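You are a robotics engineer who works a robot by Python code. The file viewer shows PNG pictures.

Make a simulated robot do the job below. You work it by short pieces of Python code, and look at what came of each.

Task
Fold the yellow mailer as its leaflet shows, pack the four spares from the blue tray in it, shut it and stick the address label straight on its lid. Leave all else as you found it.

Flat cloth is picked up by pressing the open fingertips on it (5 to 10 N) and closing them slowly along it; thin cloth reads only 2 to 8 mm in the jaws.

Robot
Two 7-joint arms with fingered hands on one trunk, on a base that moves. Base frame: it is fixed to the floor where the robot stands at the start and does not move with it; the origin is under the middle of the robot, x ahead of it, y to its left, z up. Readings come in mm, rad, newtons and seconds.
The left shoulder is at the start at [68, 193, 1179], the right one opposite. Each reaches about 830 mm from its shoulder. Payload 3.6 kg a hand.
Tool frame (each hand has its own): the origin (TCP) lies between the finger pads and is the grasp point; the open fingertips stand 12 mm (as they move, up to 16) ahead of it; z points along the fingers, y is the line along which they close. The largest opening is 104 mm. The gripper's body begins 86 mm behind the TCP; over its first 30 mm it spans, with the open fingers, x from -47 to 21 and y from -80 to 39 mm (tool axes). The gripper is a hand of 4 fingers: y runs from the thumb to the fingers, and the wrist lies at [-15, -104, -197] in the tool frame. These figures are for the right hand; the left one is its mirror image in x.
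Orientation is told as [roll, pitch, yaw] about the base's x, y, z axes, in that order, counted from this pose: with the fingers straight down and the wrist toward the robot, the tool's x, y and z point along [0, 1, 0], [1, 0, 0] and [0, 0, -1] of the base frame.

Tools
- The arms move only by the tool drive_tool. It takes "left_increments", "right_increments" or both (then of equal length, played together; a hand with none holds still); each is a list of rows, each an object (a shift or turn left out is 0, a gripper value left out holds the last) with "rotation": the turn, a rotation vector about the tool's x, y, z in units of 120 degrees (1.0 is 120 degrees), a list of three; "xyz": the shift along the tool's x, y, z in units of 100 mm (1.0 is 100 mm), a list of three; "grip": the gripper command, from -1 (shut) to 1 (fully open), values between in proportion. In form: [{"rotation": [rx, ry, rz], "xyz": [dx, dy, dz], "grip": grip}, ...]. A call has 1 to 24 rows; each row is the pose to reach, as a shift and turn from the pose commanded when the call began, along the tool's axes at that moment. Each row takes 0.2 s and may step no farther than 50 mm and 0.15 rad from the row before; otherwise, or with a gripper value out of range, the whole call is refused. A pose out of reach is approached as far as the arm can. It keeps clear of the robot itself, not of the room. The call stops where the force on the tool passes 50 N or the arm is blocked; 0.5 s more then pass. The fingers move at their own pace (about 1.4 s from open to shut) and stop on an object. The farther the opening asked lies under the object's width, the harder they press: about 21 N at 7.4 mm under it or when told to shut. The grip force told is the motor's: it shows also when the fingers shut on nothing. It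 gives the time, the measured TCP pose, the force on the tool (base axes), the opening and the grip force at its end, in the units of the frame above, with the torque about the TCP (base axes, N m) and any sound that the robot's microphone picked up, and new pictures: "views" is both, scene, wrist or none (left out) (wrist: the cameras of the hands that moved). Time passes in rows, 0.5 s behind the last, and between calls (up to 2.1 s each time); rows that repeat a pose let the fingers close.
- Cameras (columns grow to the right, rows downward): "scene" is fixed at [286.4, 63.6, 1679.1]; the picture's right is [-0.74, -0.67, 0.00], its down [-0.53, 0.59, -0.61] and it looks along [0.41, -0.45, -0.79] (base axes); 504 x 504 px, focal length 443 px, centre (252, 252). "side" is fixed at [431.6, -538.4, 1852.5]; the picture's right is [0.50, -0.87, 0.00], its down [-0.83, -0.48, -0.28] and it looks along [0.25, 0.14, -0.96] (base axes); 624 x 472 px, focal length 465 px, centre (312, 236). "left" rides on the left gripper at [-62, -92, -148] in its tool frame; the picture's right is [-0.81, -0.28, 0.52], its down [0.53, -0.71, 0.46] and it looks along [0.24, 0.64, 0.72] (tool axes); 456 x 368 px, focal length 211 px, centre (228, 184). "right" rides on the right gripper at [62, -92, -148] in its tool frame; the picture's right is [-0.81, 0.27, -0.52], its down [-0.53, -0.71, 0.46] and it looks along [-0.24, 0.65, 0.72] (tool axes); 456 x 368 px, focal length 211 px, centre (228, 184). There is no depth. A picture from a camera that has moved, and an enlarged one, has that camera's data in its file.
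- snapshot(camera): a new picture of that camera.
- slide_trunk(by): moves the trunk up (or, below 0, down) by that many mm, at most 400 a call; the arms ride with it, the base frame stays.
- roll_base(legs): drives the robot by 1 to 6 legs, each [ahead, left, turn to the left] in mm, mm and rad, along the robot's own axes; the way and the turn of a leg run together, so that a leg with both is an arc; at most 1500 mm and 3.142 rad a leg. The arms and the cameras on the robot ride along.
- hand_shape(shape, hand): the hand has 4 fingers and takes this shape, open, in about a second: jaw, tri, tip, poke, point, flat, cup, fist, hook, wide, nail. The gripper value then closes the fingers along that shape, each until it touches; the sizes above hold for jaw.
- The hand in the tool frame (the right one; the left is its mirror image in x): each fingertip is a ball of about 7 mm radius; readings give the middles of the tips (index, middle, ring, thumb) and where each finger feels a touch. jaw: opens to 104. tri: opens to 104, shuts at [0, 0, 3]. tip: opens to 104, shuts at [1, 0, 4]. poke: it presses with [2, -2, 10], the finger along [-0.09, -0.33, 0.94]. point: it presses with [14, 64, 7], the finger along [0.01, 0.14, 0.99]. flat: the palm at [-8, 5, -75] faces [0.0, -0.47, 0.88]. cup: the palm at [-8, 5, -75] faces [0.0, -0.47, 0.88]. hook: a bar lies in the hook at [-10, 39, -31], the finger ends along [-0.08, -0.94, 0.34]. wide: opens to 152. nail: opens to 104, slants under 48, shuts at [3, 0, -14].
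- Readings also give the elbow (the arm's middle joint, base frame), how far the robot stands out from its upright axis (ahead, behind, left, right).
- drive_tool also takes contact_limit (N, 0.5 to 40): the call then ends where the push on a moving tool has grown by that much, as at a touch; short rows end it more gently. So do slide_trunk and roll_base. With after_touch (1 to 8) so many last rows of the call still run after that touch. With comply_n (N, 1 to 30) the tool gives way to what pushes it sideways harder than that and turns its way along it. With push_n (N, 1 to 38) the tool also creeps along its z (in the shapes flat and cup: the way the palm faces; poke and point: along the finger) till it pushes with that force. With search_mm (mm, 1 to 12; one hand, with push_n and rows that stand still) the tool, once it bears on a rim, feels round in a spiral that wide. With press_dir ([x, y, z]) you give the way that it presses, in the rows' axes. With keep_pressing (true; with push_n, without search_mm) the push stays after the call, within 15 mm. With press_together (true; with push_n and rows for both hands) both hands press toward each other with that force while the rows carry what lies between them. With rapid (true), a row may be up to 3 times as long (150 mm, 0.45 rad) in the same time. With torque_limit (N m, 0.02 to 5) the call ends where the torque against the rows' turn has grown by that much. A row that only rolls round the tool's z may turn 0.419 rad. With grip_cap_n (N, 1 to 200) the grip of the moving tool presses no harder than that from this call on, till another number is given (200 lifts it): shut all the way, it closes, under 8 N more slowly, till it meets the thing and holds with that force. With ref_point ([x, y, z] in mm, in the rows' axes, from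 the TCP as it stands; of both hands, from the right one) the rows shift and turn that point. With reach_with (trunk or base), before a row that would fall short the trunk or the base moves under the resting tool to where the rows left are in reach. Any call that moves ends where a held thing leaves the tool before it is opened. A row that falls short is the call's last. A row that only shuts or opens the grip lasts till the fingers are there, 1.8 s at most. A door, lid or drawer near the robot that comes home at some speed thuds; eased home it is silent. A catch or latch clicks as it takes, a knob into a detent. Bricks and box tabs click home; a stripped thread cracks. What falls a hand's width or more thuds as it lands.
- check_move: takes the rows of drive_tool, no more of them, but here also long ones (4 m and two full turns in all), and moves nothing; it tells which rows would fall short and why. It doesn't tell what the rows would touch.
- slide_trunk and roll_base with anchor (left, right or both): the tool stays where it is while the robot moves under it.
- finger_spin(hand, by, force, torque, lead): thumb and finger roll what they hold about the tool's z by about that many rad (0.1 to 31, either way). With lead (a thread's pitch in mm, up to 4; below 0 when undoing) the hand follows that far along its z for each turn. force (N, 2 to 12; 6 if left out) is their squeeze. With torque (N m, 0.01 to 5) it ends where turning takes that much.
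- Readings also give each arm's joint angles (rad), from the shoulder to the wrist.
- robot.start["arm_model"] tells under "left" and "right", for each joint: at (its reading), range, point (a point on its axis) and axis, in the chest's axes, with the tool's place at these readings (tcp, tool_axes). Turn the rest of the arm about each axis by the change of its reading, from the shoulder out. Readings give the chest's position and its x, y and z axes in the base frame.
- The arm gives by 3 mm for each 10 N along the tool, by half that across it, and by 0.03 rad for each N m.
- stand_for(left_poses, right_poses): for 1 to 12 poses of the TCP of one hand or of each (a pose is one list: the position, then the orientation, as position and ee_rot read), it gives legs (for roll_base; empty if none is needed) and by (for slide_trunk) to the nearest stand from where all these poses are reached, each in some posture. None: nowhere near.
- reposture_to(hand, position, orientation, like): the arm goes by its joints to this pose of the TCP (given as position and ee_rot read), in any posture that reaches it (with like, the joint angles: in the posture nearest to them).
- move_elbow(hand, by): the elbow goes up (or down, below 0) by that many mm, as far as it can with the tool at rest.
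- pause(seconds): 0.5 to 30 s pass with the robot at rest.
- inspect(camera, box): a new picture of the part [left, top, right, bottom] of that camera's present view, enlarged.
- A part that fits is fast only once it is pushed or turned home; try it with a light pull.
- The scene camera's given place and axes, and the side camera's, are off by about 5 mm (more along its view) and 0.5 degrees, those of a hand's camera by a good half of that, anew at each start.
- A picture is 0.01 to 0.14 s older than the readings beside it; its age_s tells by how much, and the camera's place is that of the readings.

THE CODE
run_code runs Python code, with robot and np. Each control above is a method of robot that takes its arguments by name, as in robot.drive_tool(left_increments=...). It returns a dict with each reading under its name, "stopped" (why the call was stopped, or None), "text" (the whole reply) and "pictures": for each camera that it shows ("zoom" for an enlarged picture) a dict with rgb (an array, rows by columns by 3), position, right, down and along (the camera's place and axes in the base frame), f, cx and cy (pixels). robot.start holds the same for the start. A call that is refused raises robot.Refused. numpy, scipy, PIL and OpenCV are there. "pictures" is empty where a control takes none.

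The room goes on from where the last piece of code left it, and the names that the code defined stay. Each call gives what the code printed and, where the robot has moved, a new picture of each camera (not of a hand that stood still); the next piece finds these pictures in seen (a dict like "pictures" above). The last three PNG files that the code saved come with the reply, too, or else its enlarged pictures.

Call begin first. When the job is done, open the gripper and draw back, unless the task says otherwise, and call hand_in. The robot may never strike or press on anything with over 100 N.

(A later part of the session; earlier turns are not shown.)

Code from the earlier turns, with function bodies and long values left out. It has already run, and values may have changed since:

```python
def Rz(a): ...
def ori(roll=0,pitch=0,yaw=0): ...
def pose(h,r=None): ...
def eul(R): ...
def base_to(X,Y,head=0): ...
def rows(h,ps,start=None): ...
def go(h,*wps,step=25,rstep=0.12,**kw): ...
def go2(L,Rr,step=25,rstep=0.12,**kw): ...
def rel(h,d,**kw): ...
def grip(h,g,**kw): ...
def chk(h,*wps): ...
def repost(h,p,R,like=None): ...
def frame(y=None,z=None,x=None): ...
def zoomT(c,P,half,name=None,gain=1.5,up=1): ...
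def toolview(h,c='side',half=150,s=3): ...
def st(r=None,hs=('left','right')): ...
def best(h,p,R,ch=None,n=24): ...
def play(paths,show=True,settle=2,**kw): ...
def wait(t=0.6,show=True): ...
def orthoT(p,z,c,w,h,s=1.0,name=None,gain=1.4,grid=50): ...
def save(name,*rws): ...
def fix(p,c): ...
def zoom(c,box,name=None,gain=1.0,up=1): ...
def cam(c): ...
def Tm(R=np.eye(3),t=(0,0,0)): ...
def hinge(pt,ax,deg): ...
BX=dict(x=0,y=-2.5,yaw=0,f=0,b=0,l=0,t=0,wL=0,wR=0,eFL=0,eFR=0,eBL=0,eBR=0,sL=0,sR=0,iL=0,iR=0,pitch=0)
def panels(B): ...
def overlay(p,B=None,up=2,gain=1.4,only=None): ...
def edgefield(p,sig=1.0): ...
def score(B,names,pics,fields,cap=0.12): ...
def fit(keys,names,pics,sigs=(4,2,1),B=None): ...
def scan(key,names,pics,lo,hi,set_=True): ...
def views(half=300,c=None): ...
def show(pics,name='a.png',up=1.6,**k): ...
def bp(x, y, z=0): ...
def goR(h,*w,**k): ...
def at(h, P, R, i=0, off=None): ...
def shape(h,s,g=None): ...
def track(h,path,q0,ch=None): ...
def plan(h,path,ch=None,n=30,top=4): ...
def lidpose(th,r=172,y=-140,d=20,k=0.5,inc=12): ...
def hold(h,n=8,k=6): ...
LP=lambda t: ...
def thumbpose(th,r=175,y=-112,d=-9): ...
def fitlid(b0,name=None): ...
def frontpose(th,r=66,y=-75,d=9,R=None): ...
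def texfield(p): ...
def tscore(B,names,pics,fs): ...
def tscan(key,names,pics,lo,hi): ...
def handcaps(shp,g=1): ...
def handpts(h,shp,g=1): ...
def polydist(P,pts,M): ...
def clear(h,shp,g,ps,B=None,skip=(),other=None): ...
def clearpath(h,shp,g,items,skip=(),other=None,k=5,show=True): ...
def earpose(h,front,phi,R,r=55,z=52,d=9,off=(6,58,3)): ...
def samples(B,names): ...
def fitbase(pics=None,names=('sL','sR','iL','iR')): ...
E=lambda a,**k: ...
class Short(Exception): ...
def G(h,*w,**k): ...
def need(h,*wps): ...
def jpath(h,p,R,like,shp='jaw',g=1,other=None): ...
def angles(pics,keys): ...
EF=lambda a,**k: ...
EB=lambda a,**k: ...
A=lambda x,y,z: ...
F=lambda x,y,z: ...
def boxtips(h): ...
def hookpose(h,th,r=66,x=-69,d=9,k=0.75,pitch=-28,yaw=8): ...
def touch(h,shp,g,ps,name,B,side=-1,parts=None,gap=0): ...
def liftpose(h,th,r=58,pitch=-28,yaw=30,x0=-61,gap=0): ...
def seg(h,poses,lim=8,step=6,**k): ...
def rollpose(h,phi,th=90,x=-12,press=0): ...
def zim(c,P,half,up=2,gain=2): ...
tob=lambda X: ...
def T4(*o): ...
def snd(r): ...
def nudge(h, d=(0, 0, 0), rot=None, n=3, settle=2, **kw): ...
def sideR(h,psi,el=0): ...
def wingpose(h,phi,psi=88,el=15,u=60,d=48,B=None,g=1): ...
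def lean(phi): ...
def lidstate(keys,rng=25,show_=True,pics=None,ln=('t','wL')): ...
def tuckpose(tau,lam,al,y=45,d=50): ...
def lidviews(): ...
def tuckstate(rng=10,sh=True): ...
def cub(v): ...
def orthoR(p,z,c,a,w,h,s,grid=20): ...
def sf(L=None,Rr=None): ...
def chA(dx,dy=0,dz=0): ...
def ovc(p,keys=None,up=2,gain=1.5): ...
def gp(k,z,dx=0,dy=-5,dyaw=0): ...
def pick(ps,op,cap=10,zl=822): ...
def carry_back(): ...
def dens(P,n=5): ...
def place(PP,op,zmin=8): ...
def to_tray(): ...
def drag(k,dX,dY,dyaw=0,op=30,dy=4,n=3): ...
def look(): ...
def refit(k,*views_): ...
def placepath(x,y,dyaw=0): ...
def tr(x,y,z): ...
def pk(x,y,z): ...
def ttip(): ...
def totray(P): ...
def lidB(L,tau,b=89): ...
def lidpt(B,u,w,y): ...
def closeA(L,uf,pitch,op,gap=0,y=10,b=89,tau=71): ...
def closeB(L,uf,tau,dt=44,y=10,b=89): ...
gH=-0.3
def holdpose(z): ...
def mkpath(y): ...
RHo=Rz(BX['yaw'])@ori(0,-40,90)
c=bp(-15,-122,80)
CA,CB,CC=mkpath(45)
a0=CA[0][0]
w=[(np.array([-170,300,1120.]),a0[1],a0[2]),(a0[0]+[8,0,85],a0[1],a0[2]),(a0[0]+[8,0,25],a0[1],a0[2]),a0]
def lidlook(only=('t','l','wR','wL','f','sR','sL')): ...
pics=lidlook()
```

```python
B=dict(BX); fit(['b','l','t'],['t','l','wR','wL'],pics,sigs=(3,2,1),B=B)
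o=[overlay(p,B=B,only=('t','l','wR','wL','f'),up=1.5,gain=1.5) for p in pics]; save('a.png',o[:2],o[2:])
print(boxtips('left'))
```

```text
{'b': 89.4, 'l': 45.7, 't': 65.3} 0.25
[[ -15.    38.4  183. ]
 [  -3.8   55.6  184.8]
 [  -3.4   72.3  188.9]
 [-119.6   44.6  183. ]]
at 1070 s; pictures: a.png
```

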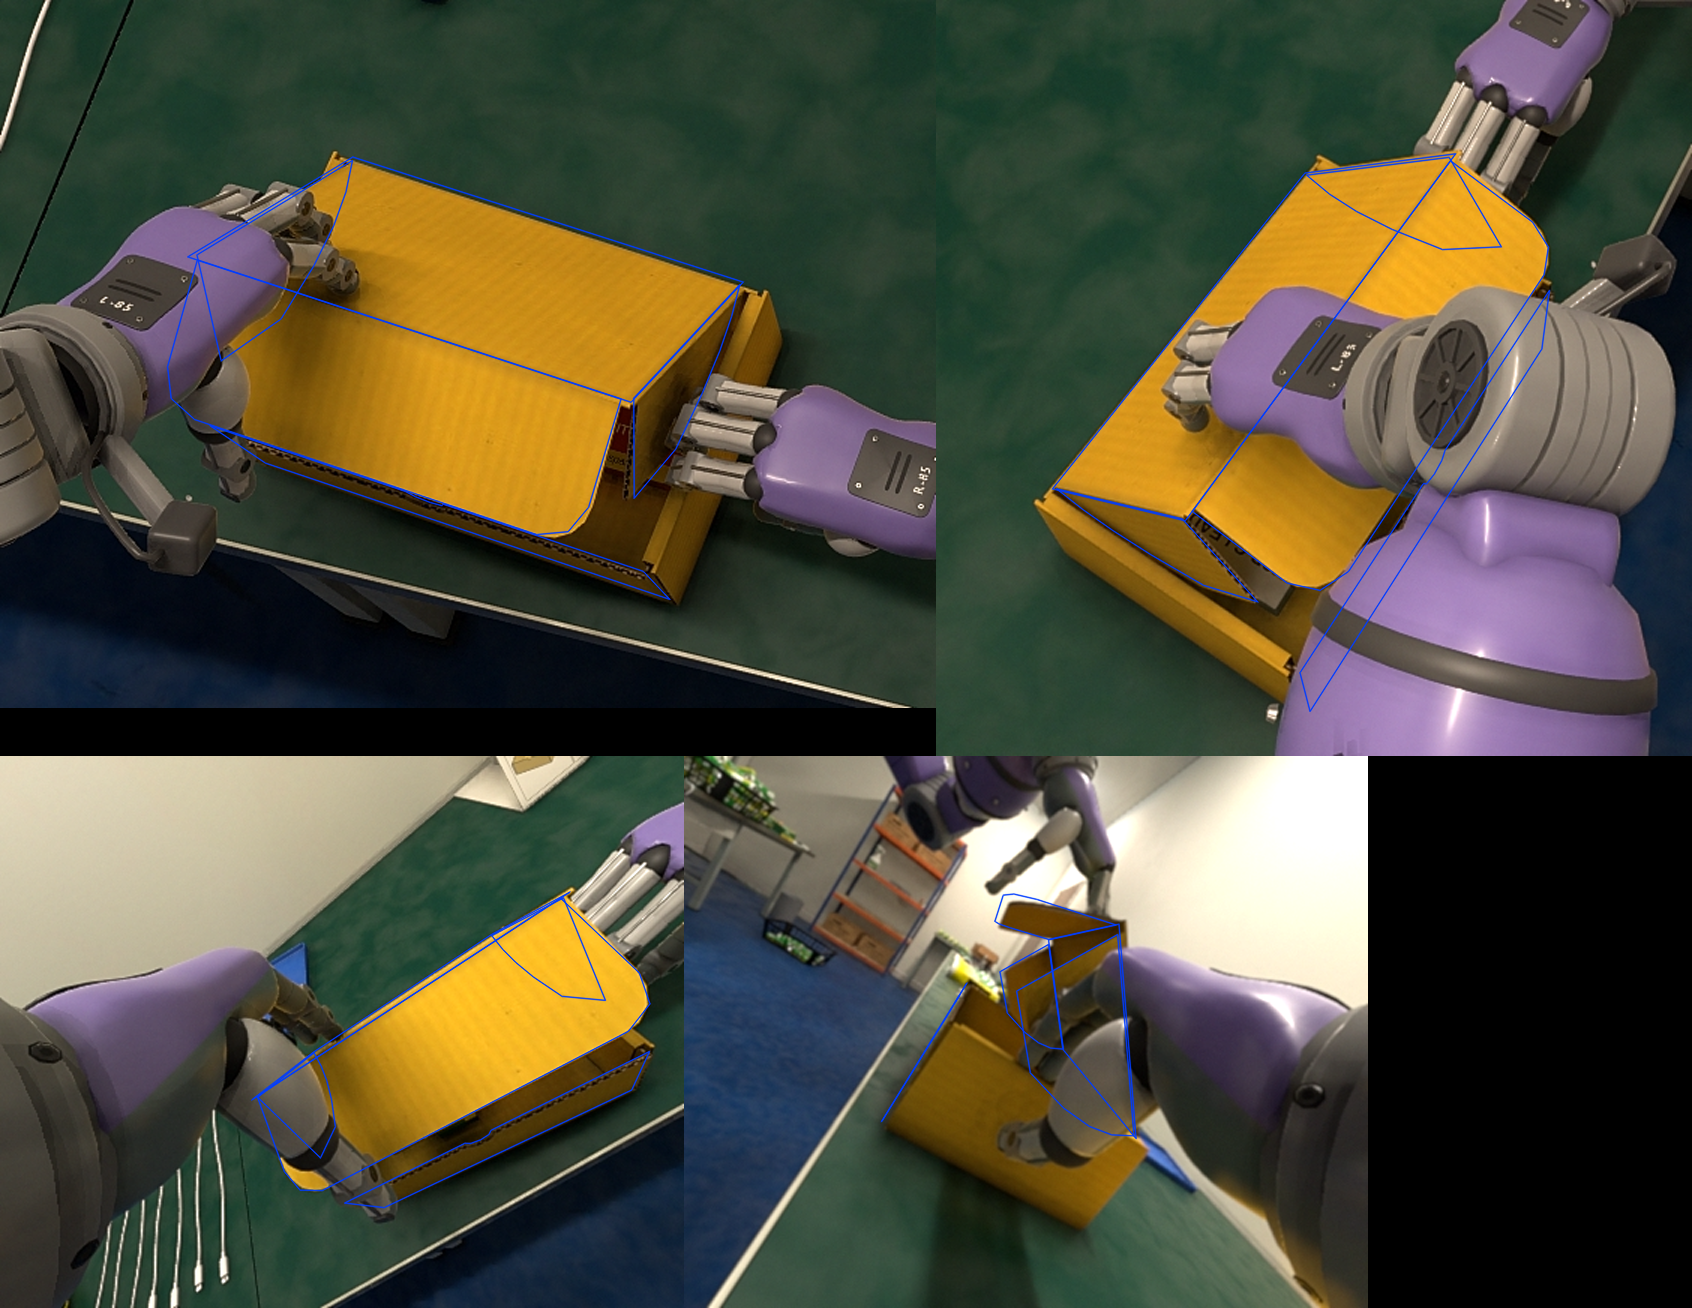

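```python
seg('left',[a[0] for a in CB[:2]],lim=8,step=3)
seg('left',[a[0] for a in CB[2:]],lim=10,step=3)
BX.update(CB[-1][1]); print(boxtips('left'))
pics=lidlook()
```

```text
L p [-152.1  178.4  992.6] e [-0.3 -2.5 -4.9] F [ 0.9 -0.   0.8] op 46.9 gf 4.9 q [ 1.47  0.4  -1.03  1.88  0.55 -1.66  1.02] {'touch': [[-6.8, 27.0, 7.0], [11.1, 27.1, 6.5], None, [1.3, -24.3, 9.8]]}
  stopped: None {'right_still pressing with': 14}
L p [-160.3  178.7  948.5] e [  0.1 -27.6  -4.6] F [-2.5 -0.2  2.8] op 45.4 gf 0.0 q [ 1.26  0.52 -1.25  2.09 -0.1  -1.44  1.26] {'touch': [None, None, None, [0.7, -26.1, 7.4]]}
  stopped: None {'right_still pressing with': 14}
[[-14.7  38.2 155.8]
 [-14.7  55.7 157.2]
 [-17.8  71.6 159.4]
 [-68.1  44.4 129.1]]
at 1077 s; pictures: scene, left, side, a.png
```

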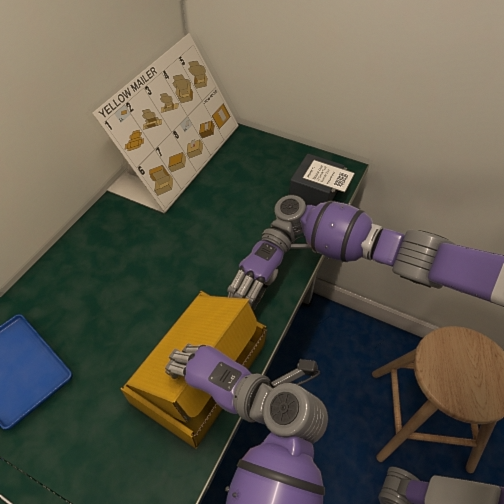

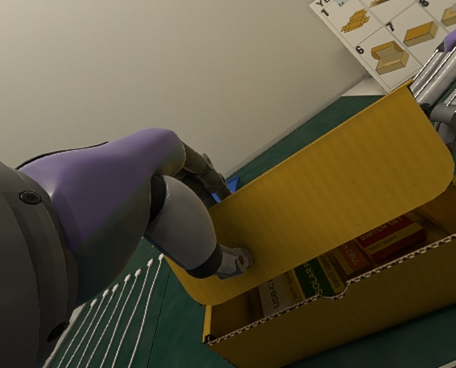

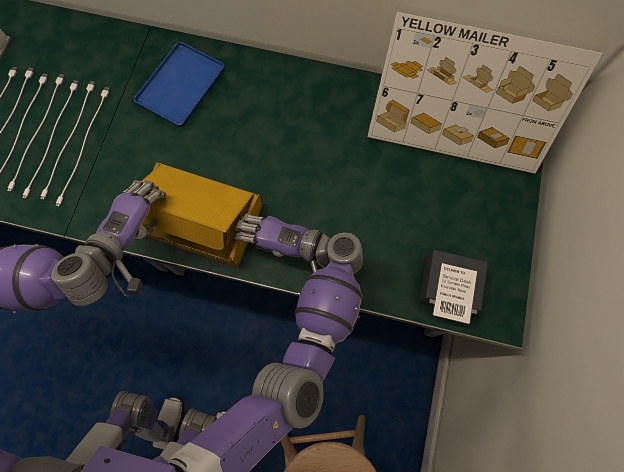

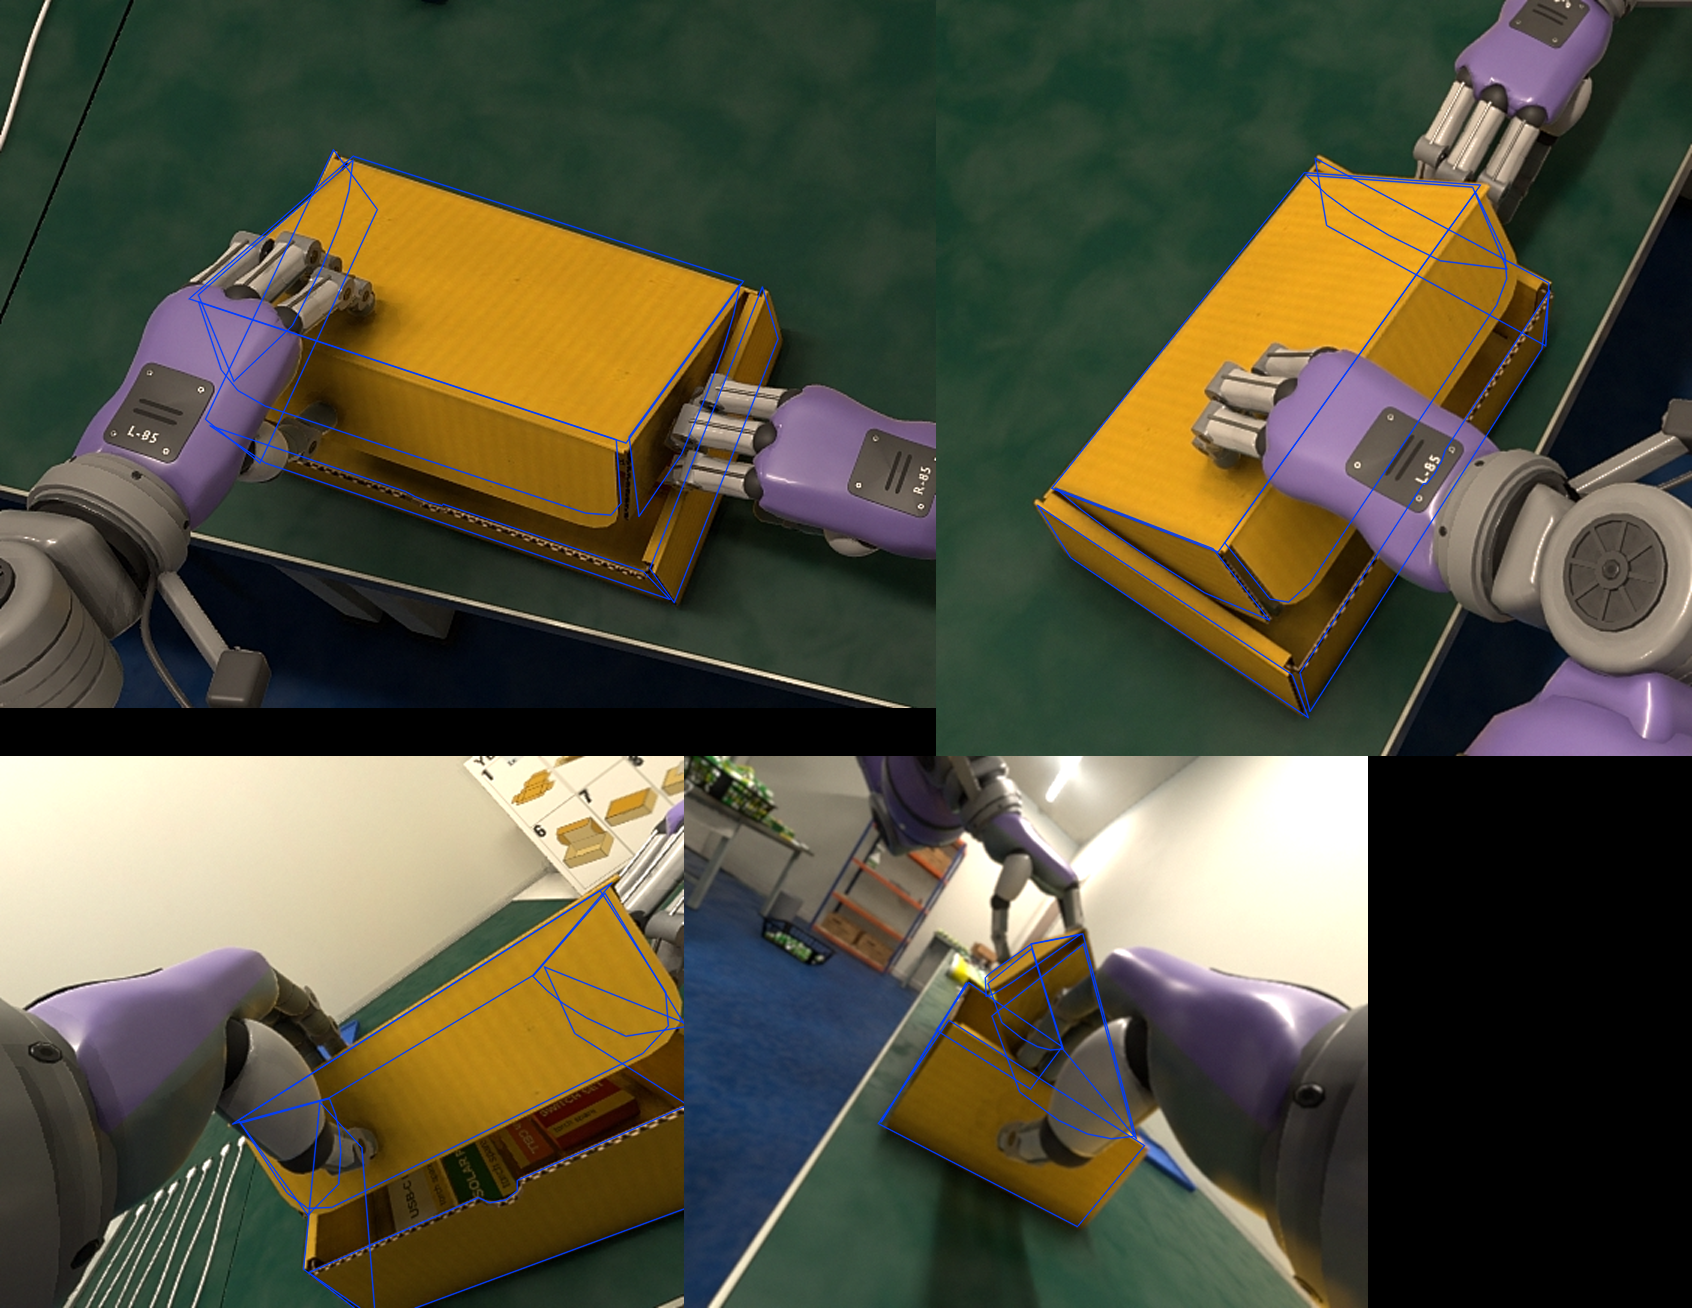

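```python
seg('left',[closeB(L,124,107,y=45)[0] for L in (57,60.5)],lim=10,step=3)
BX.update(lidB(60.5,105))
pics=[zoomT('side',bp(-75,-60,85),90),zoomT('scene',bp(-75,90,85),80),zoomT('left',bp(-75,-30,85),90),zoomT('right',bp(-70,-60,90),70)]
o=[overlay(p,only=[],up=1.5,gain=1.6) for p in pics]; save('a.png',o[:2],o[2:])
```

```text
L p [-163.4  181.2  934.5] e [  0.2 -34.6  -4.6] F [-2.6 -0.5  2.2] op 46.7 gf 0.1 q [ 1.2   0.55 -1.32  2.08 -0.32 -1.39  1.35] {'touch': [None, None, None, [-0.7, -27.1, 6.9]]}
  stopped: None {'right_still pressing with': 14}
at 1079 s; pictures: scene, left, side, a.png
```

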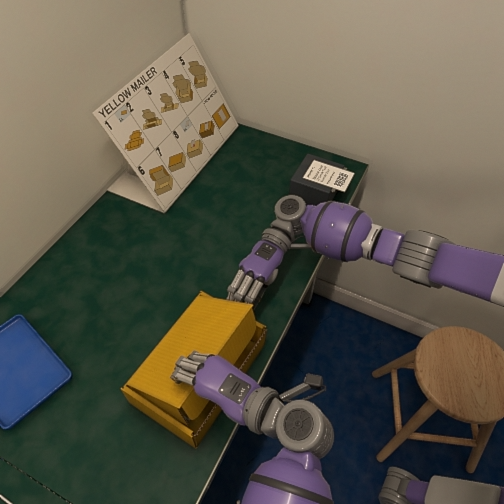

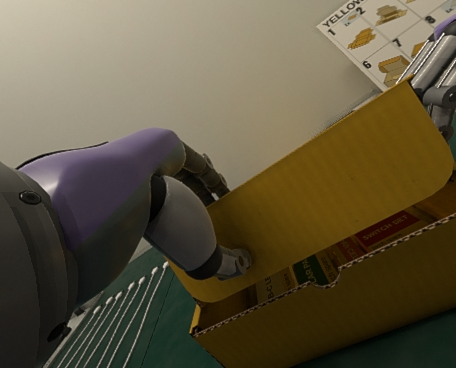

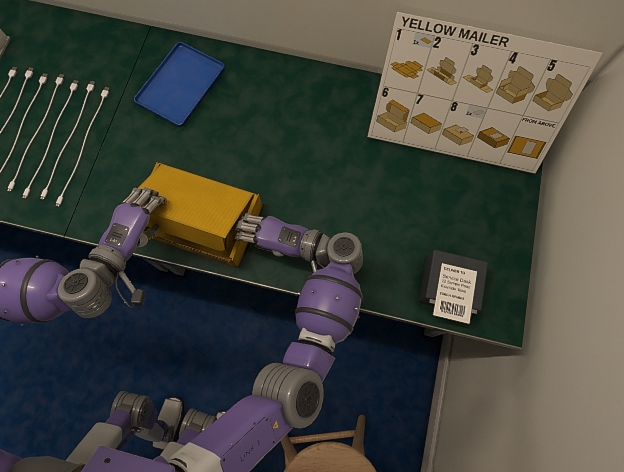

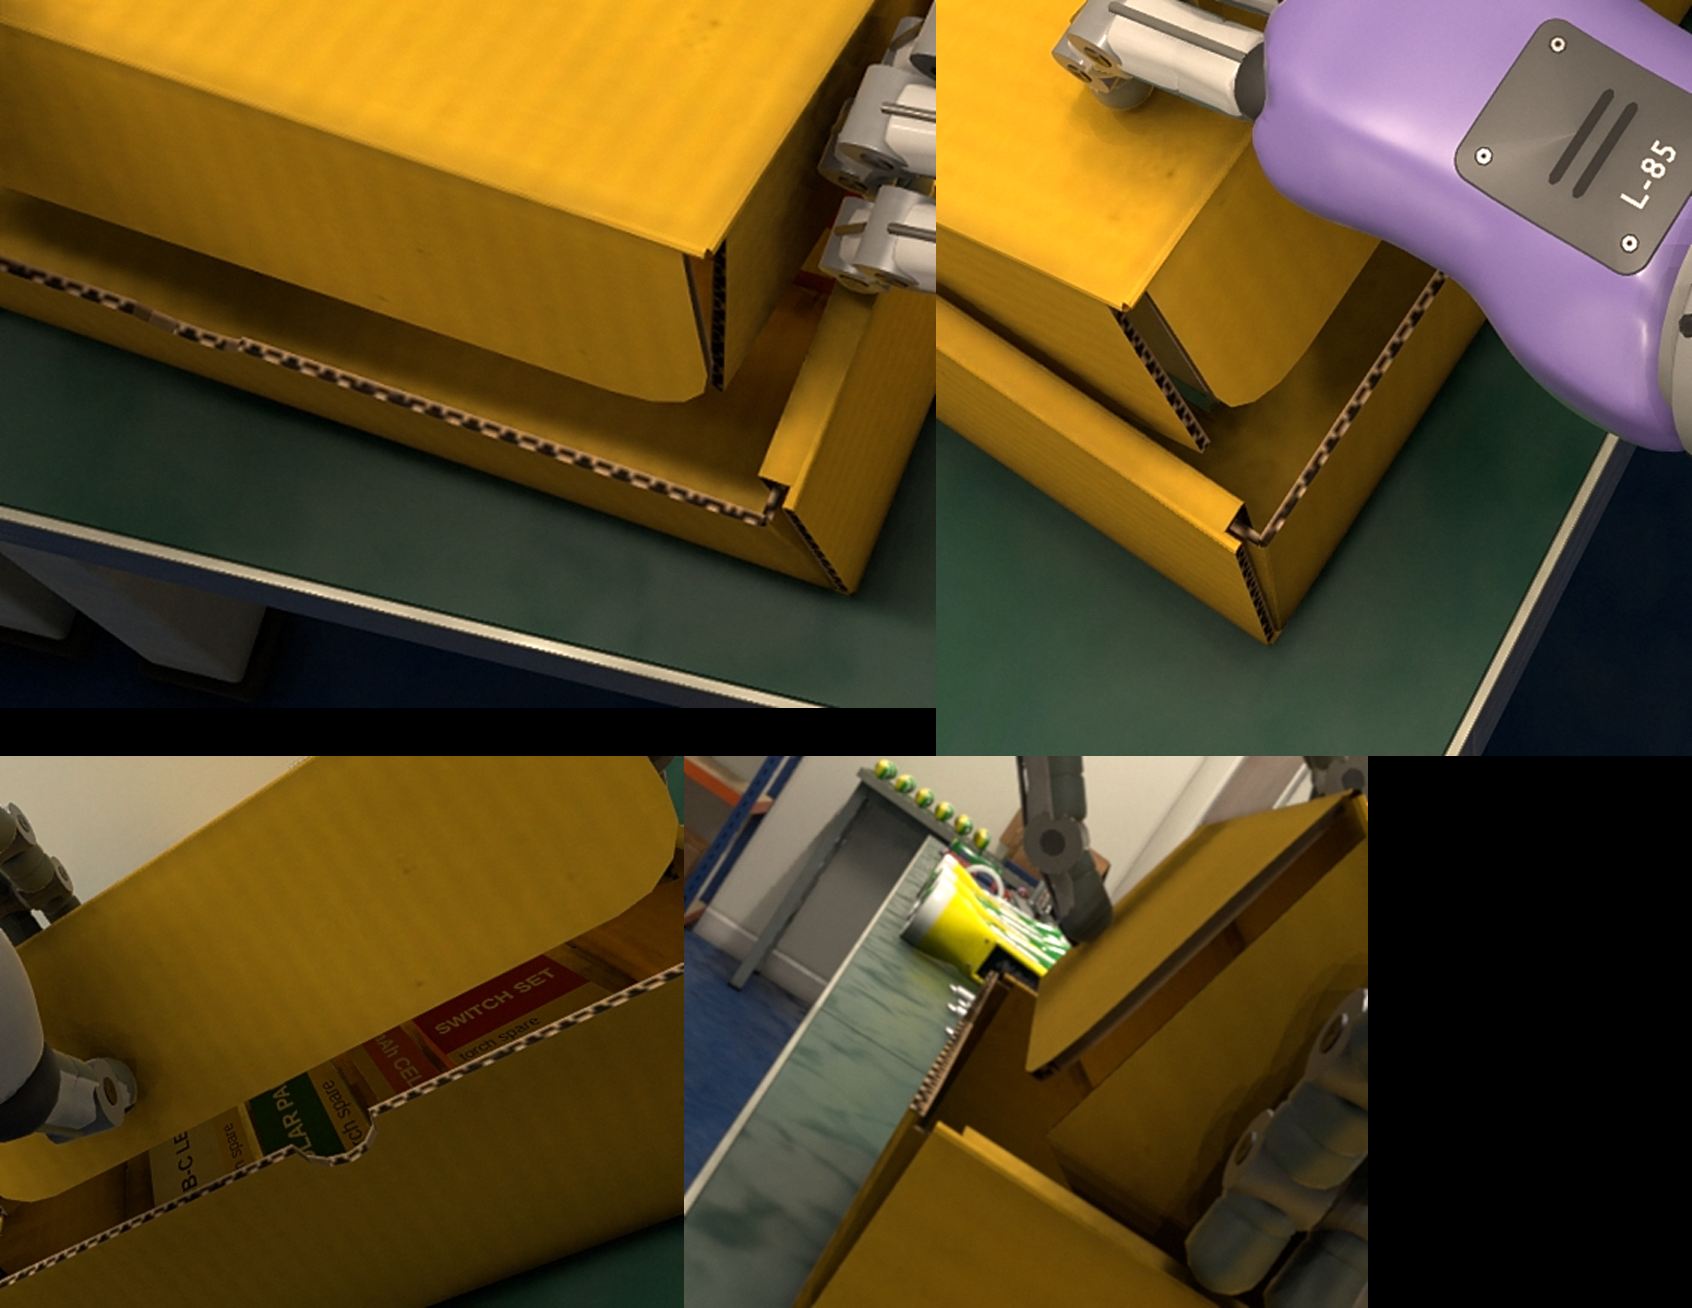

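```python
seg('left',[closeB(L,124,t,y=45)[0] for L,t in ((63,106),(66,104),(69,102))],lim=10,step=3)
print(boxtips('left'))
seg('left',[closeA(69.5,126,-38,60,y=45)[0],closeA(70,128,-30,80,y=45)[0]],lim=10,step=3)
BX.update(lidB(70,99)); print(boxtips('left'))
pics=[zoomT('side',bp(-40,-20,85),150),zoomT('scene',bp(-40,30,85),140),zoomT('left',bp(-75,-30,85),120),zoomT('right',bp(-70,-60,90),70)]
o=[overlay(p,only=[],up=1.5,gain=1.6) for p in pics]; save('a.png',o[:2],o[2:])
```

```text
L p [-172.   179.3  915.3] e [  0.1 -40.7  -4.3] F [-0.8  1.1  2.8] op 47.5 gf 0.0 q [ 1.11  0.55 -1.37  2.05 -0.55 -1.34  1.45] {'touch': [[-5.1, 25.7, 5.9], [11.5, 25.7, 5.6], None, [-0.4, -26.8, 7.8]]}
  stopped: None {'right_still pressing with': 14}
[[-30.7  39.6 130.4]
 [-28.4  54.9 130.2]
 [-33.3  71.4 131.7]
 [-77.2  44.5  90.7]]
L p [-194.2  181.9  911.9] e [ -0.2 -30.3  -4.6] F [ 2.7 -0.3  3.2] op 80.5 gf 0.0 q [ 1.14  0.56 -1.33  2.14 -0.3  -1.43  1.35] {'touch': [[-6.3, 44.3, 7.4], [9.9, 43.7, 6.9], None, None]}
  stopped: None {'right_still pressing with': 14}
[[ -33.9   39.2  130.8]
 [ -33.8   56.4  130.2]
 [ -36.3   71.8  132.9]
 [-118.1   45.7   82.6]]
at 1085 s; pictures: scene, left, side, a.png
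```

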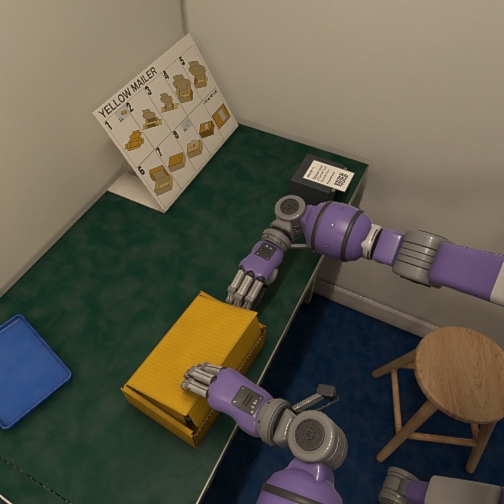

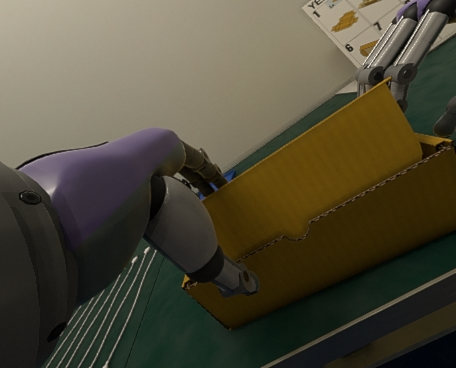

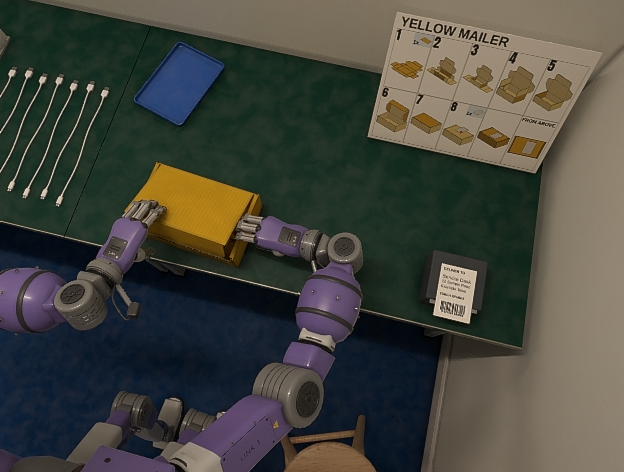

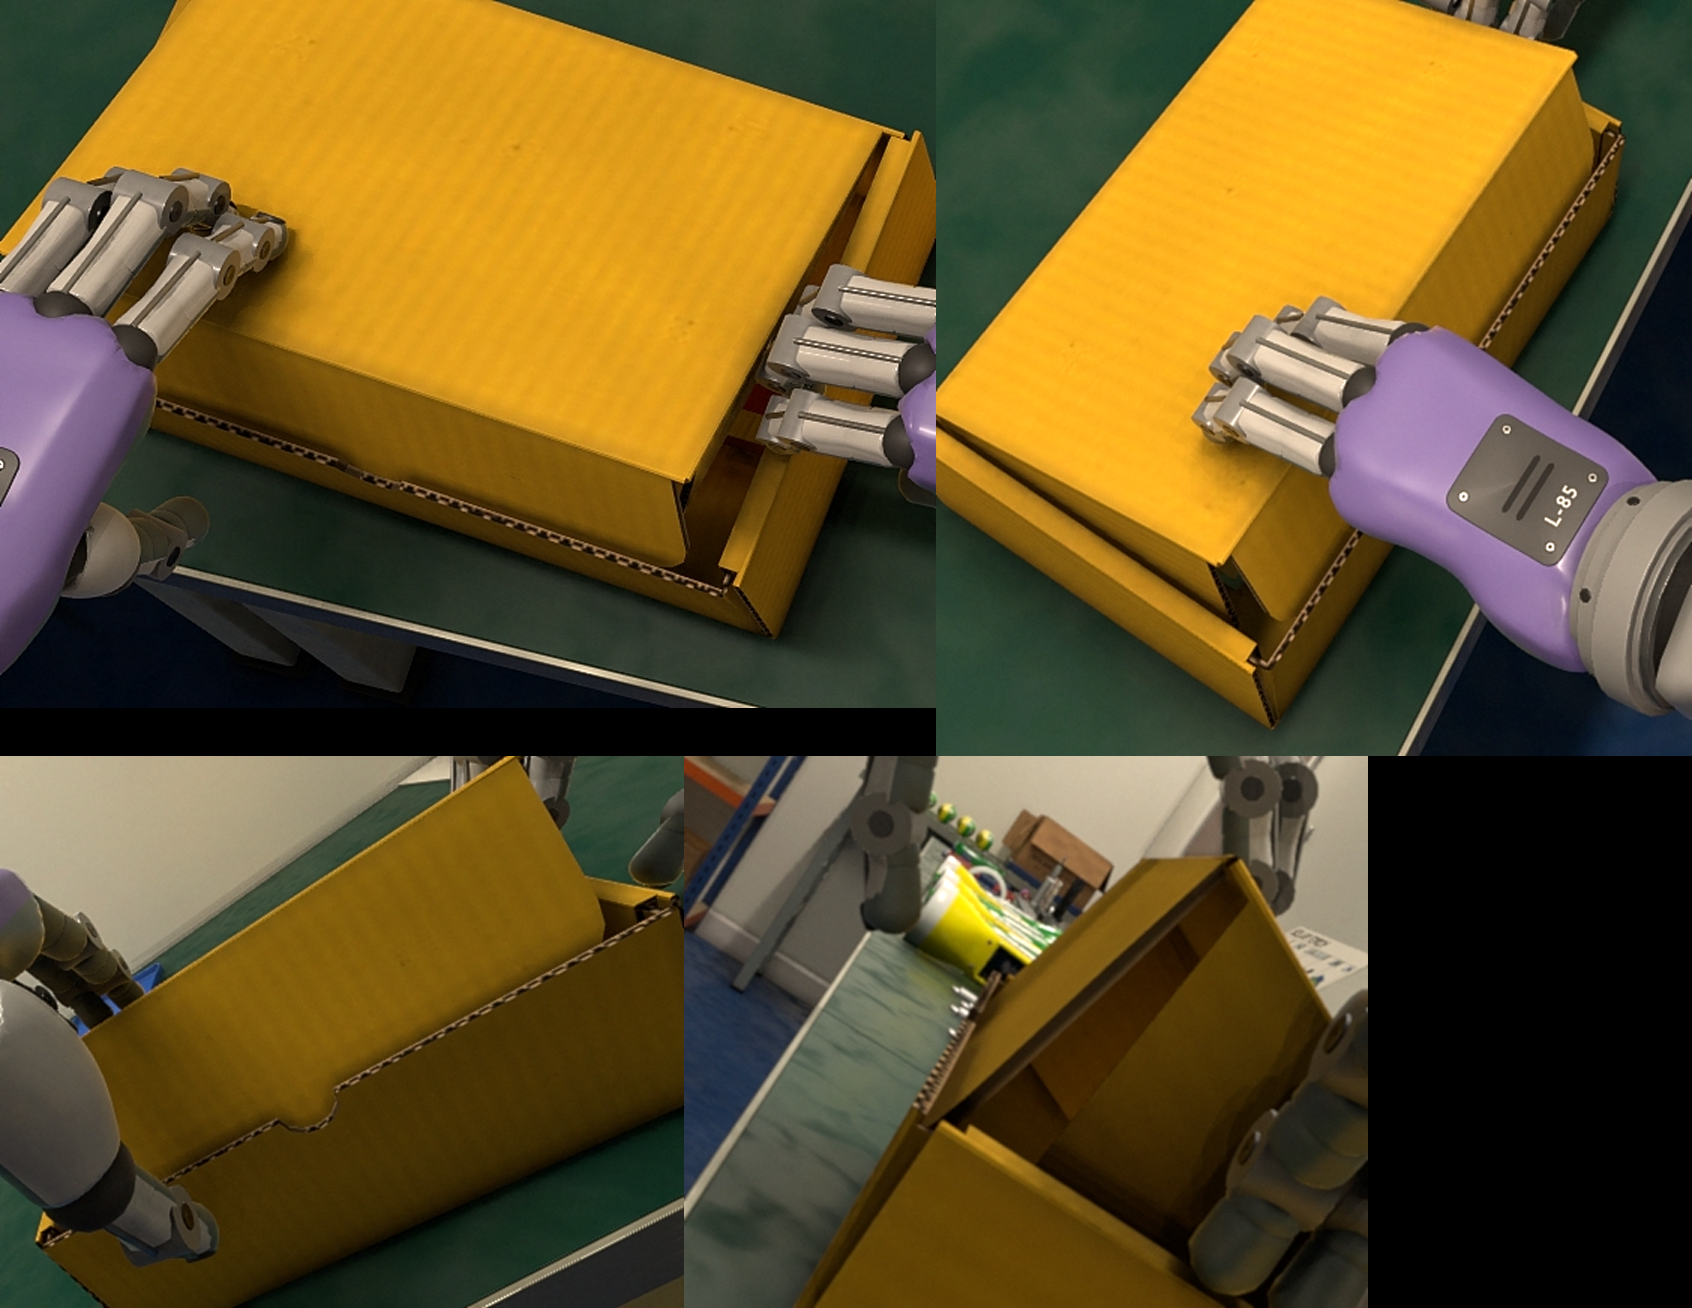

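```python
seg('left',[closeA(L,130,p,80,y=45)[0] for L,p in ((74,-28),(78,-26),(82,-24),(86,-22),(89,-20))],lim=10,step=3)
print(boxtips('left'))
r=nudge('left',(0,0,-12),n=8,settle=0,contact_limit=6); print(boxtips('left'))
r=wait(1.0); print(boxtips('left'))
pics=[zoomT('side',bp(-20,-20,60),150),zoomT('scene',bp(-20,30,60),140),zoomT('left',bp(-75,-30,70),120),zoomT('right',bp(-70,-60,80),70)]
o=[overlay(p,only=[],up=1.5,gain=1.6) for p in pics]; save('a.png',o[:2],o[2:])
```

```text
L p [-212.2  182.9  876.3] e [  0.1 -19.8  -4.8] F [0.4 0.3 1.3] op 79.1 gf 0.1 q [ 1.13  0.55 -1.31  2.11 -0.12 -1.45  1.31] {'touch': [None, [9.5, 48.1, 12.2], None, None]}
  stopped: None {'right_still pressing with': 14}
[[ -49.6   38.9   86.6]
 [ -50.1   55.9   86. ]
 [ -50.7   71.2   89.5]
 [-140.3   45.4   54.8]]
L p [-212.   184.9  872.9] e [  0.2 -19.9  -4.6] F [-1.   1.7  2.7] op 79.2 gf 0.0 q [ 1.12  0.55 -1.31  2.1  -0.14 -1.44  1.31] {'touch': [None, [10.3, 47.6, 12.4], None, None]}
  stopped: stopped in row 7 (left hand): the force on the tool changed by as much as was asked; the commanded pose now lies on the row's line, as far along as the tool got {'right_still pressing with': 14}
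[[ -49.6   41.    83.4]
 [ -50.1   58.    82.8]
 [ -50.8   73.3   86.3]
 [-140.2   47.2   51.3]]
L p [-211.8  184.7  873.2] e [  0.2 -20.3  -4.5] F [-1.   1.1  3.6] op 79.3 gf 0.2 q [ 1.12  0.55 -1.31  2.1  -0.14 -1.44  1.32] {'touch': [None, [10.2, 47.5, 11.7], None, None]}
R p [-155.8  -11.9  874.2] e [ -0.9 -40.7  86.3] F [-1.7 -0.6 13.4] op 36.9 gf 0.2 q [ 1.12  0.53 -0.44  0.82  2.04 -1.54 -1.72] {'touch': [None, [-10.0, 23.4, 11.9], None, None]}
  stopped: None {'right_still pressing with': 14}
[[ -49.5   40.9   83.9]
 [ -50.    57.9   83.4]
 [ -50.7   73.2   86.8]
 [-139.9   47.1   51.3]]
at 1092 s; pictures: scene, left, side, a.png
```

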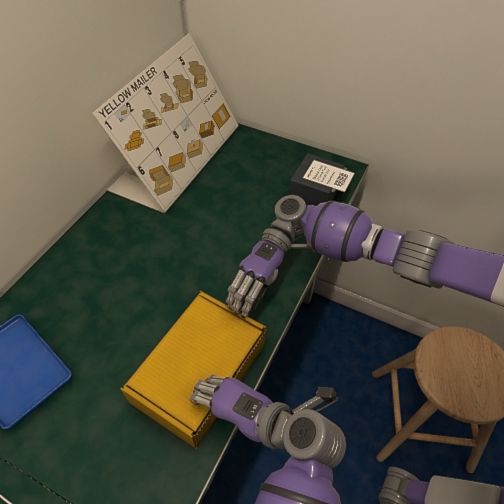

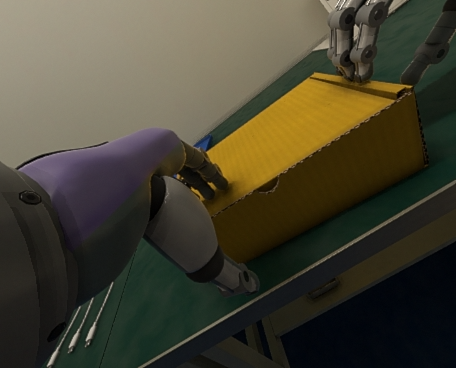

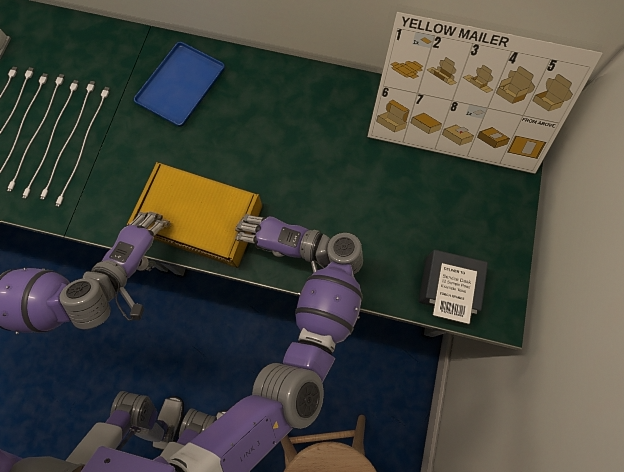

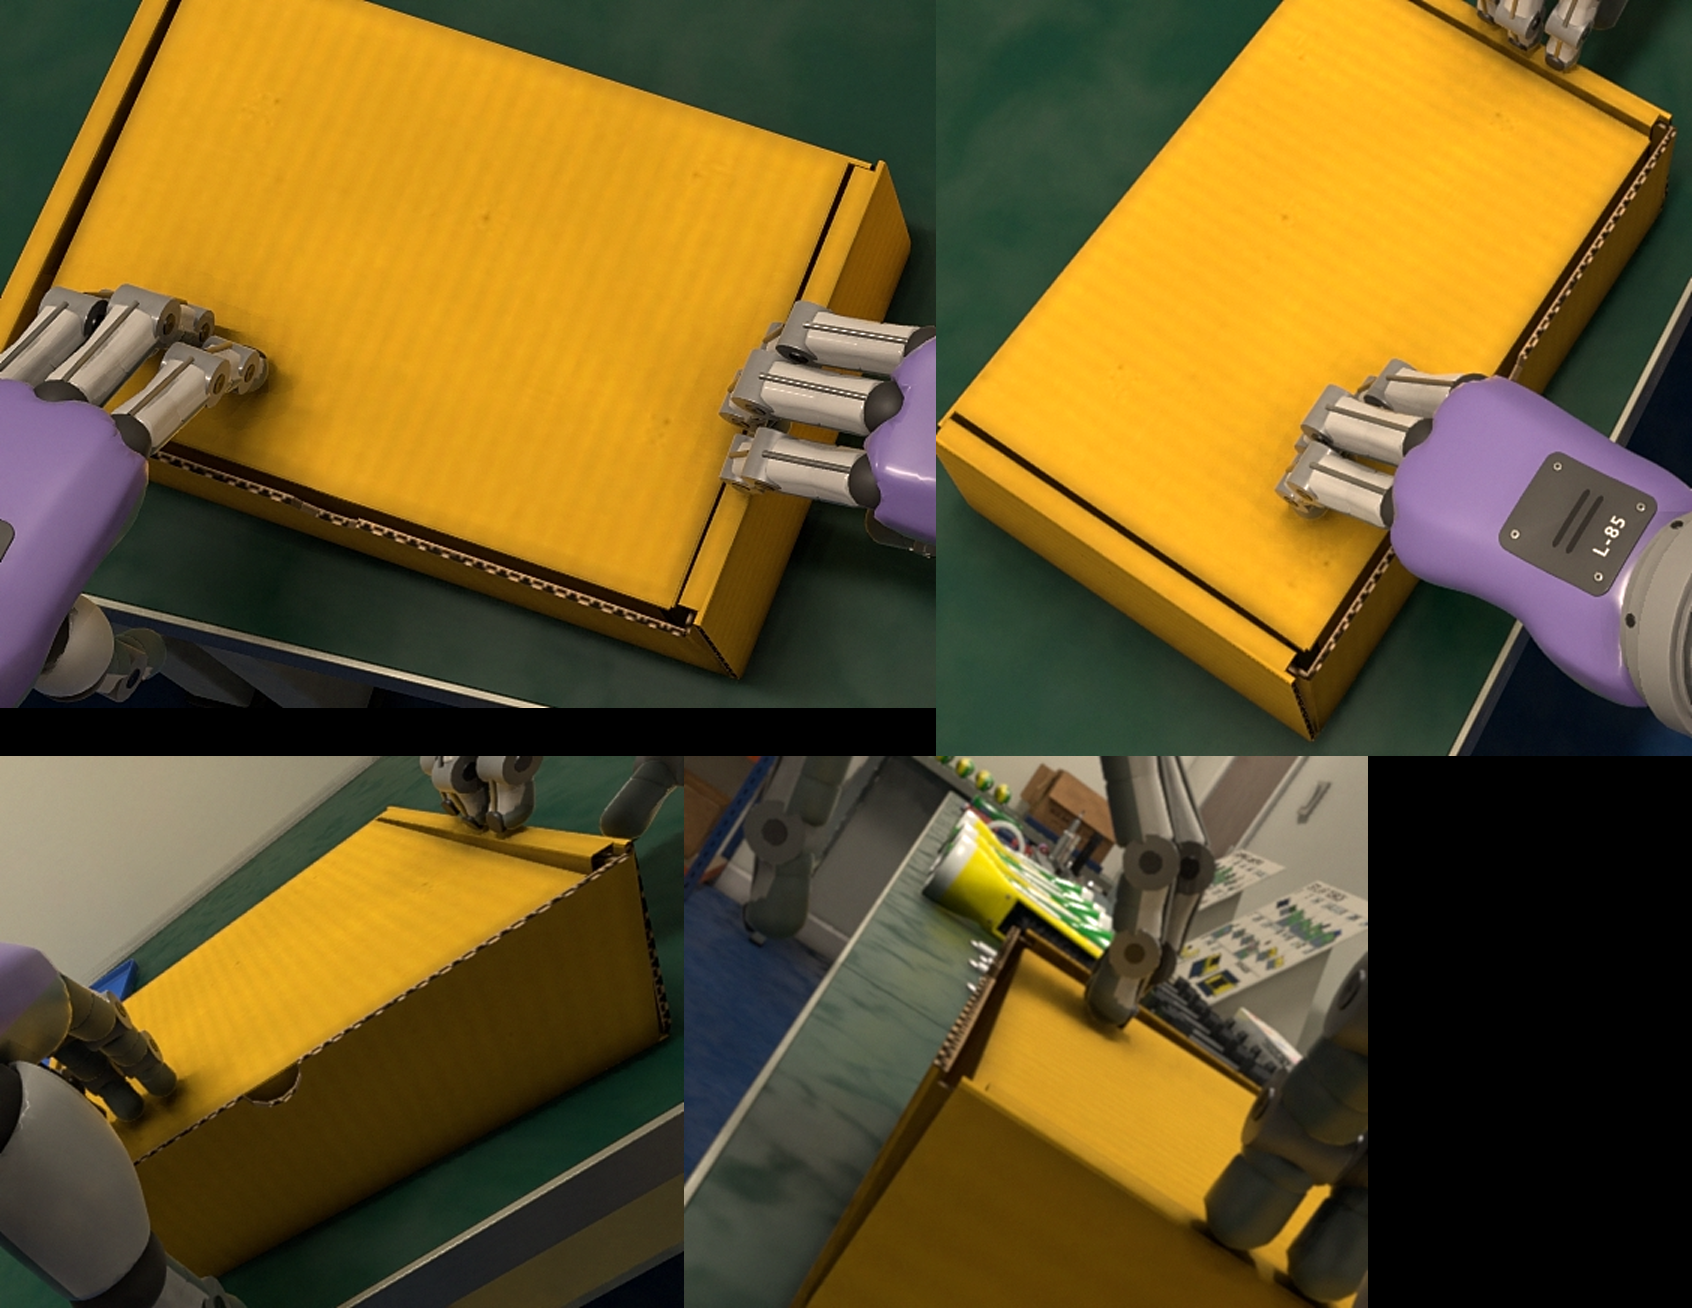

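```python
p,R=pose('left')
G('left',(p+[0,0,20],R),step=3,settle=1)
G('left',(p+[-5,0,70],R),step=12,settle=1)
r=wait(2.0)
pics=[zoomT('side',bp(-20,-20,60),150),zoomT('scene',bp(-20,30,60),140),zoomT('left',bp(-75,-30,70),120),zoomT('right',bp(-70,-60,80),70)]
o=[overlay(p,only=[],up=1.5,gain=1.6) for p in pics]; save('a.png',o[:2],o[2:])
```

```text
L p [-212.7  183.8  891.9] e [  0.1 -19.8  -4.8] F [ 0.5 -0.5  0.3] op 79.2 gf 0.2 q [ 1.14  0.55 -1.28  2.14 -0.1  -1.48  1.28] 
  stopped: None {'right_still pressing with': 14}
L p [-216.4  184.3  942.4] e [  0.1 -20.2  -4.7] F [ 0.1 -0.1 -0.1] op 79.2 gf 0.1 q [ 1.22  0.54 -1.23  2.24 -0.   -1.61  1.23] 
  stopped: None {'right_still pressing with': 14}
L p [-216.4  184.2  942.3] e [  0.1 -20.2  -4.7] F [0.1 0.1 0. ] op 79.2 gf 0.0 q [ 1.22  0.54 -1.23  2.24 -0.   -1.61  1.23] 
R p [-155.5  -11.8  874.2] e [ -0.9 -40.7  86.3] F [-1.6 -0.3 13.8] op 37.0 gf 0.0 q [ 1.12  0.53 -0.44  0.82  2.04 -1.54 -1.72] {'touch': [None, [-10.3, 24.0, 12.0], None, None]}
  stopped: None {'right_still pressing with': 14}
at 1098 s; pictures: scene, left, side, a.png
```

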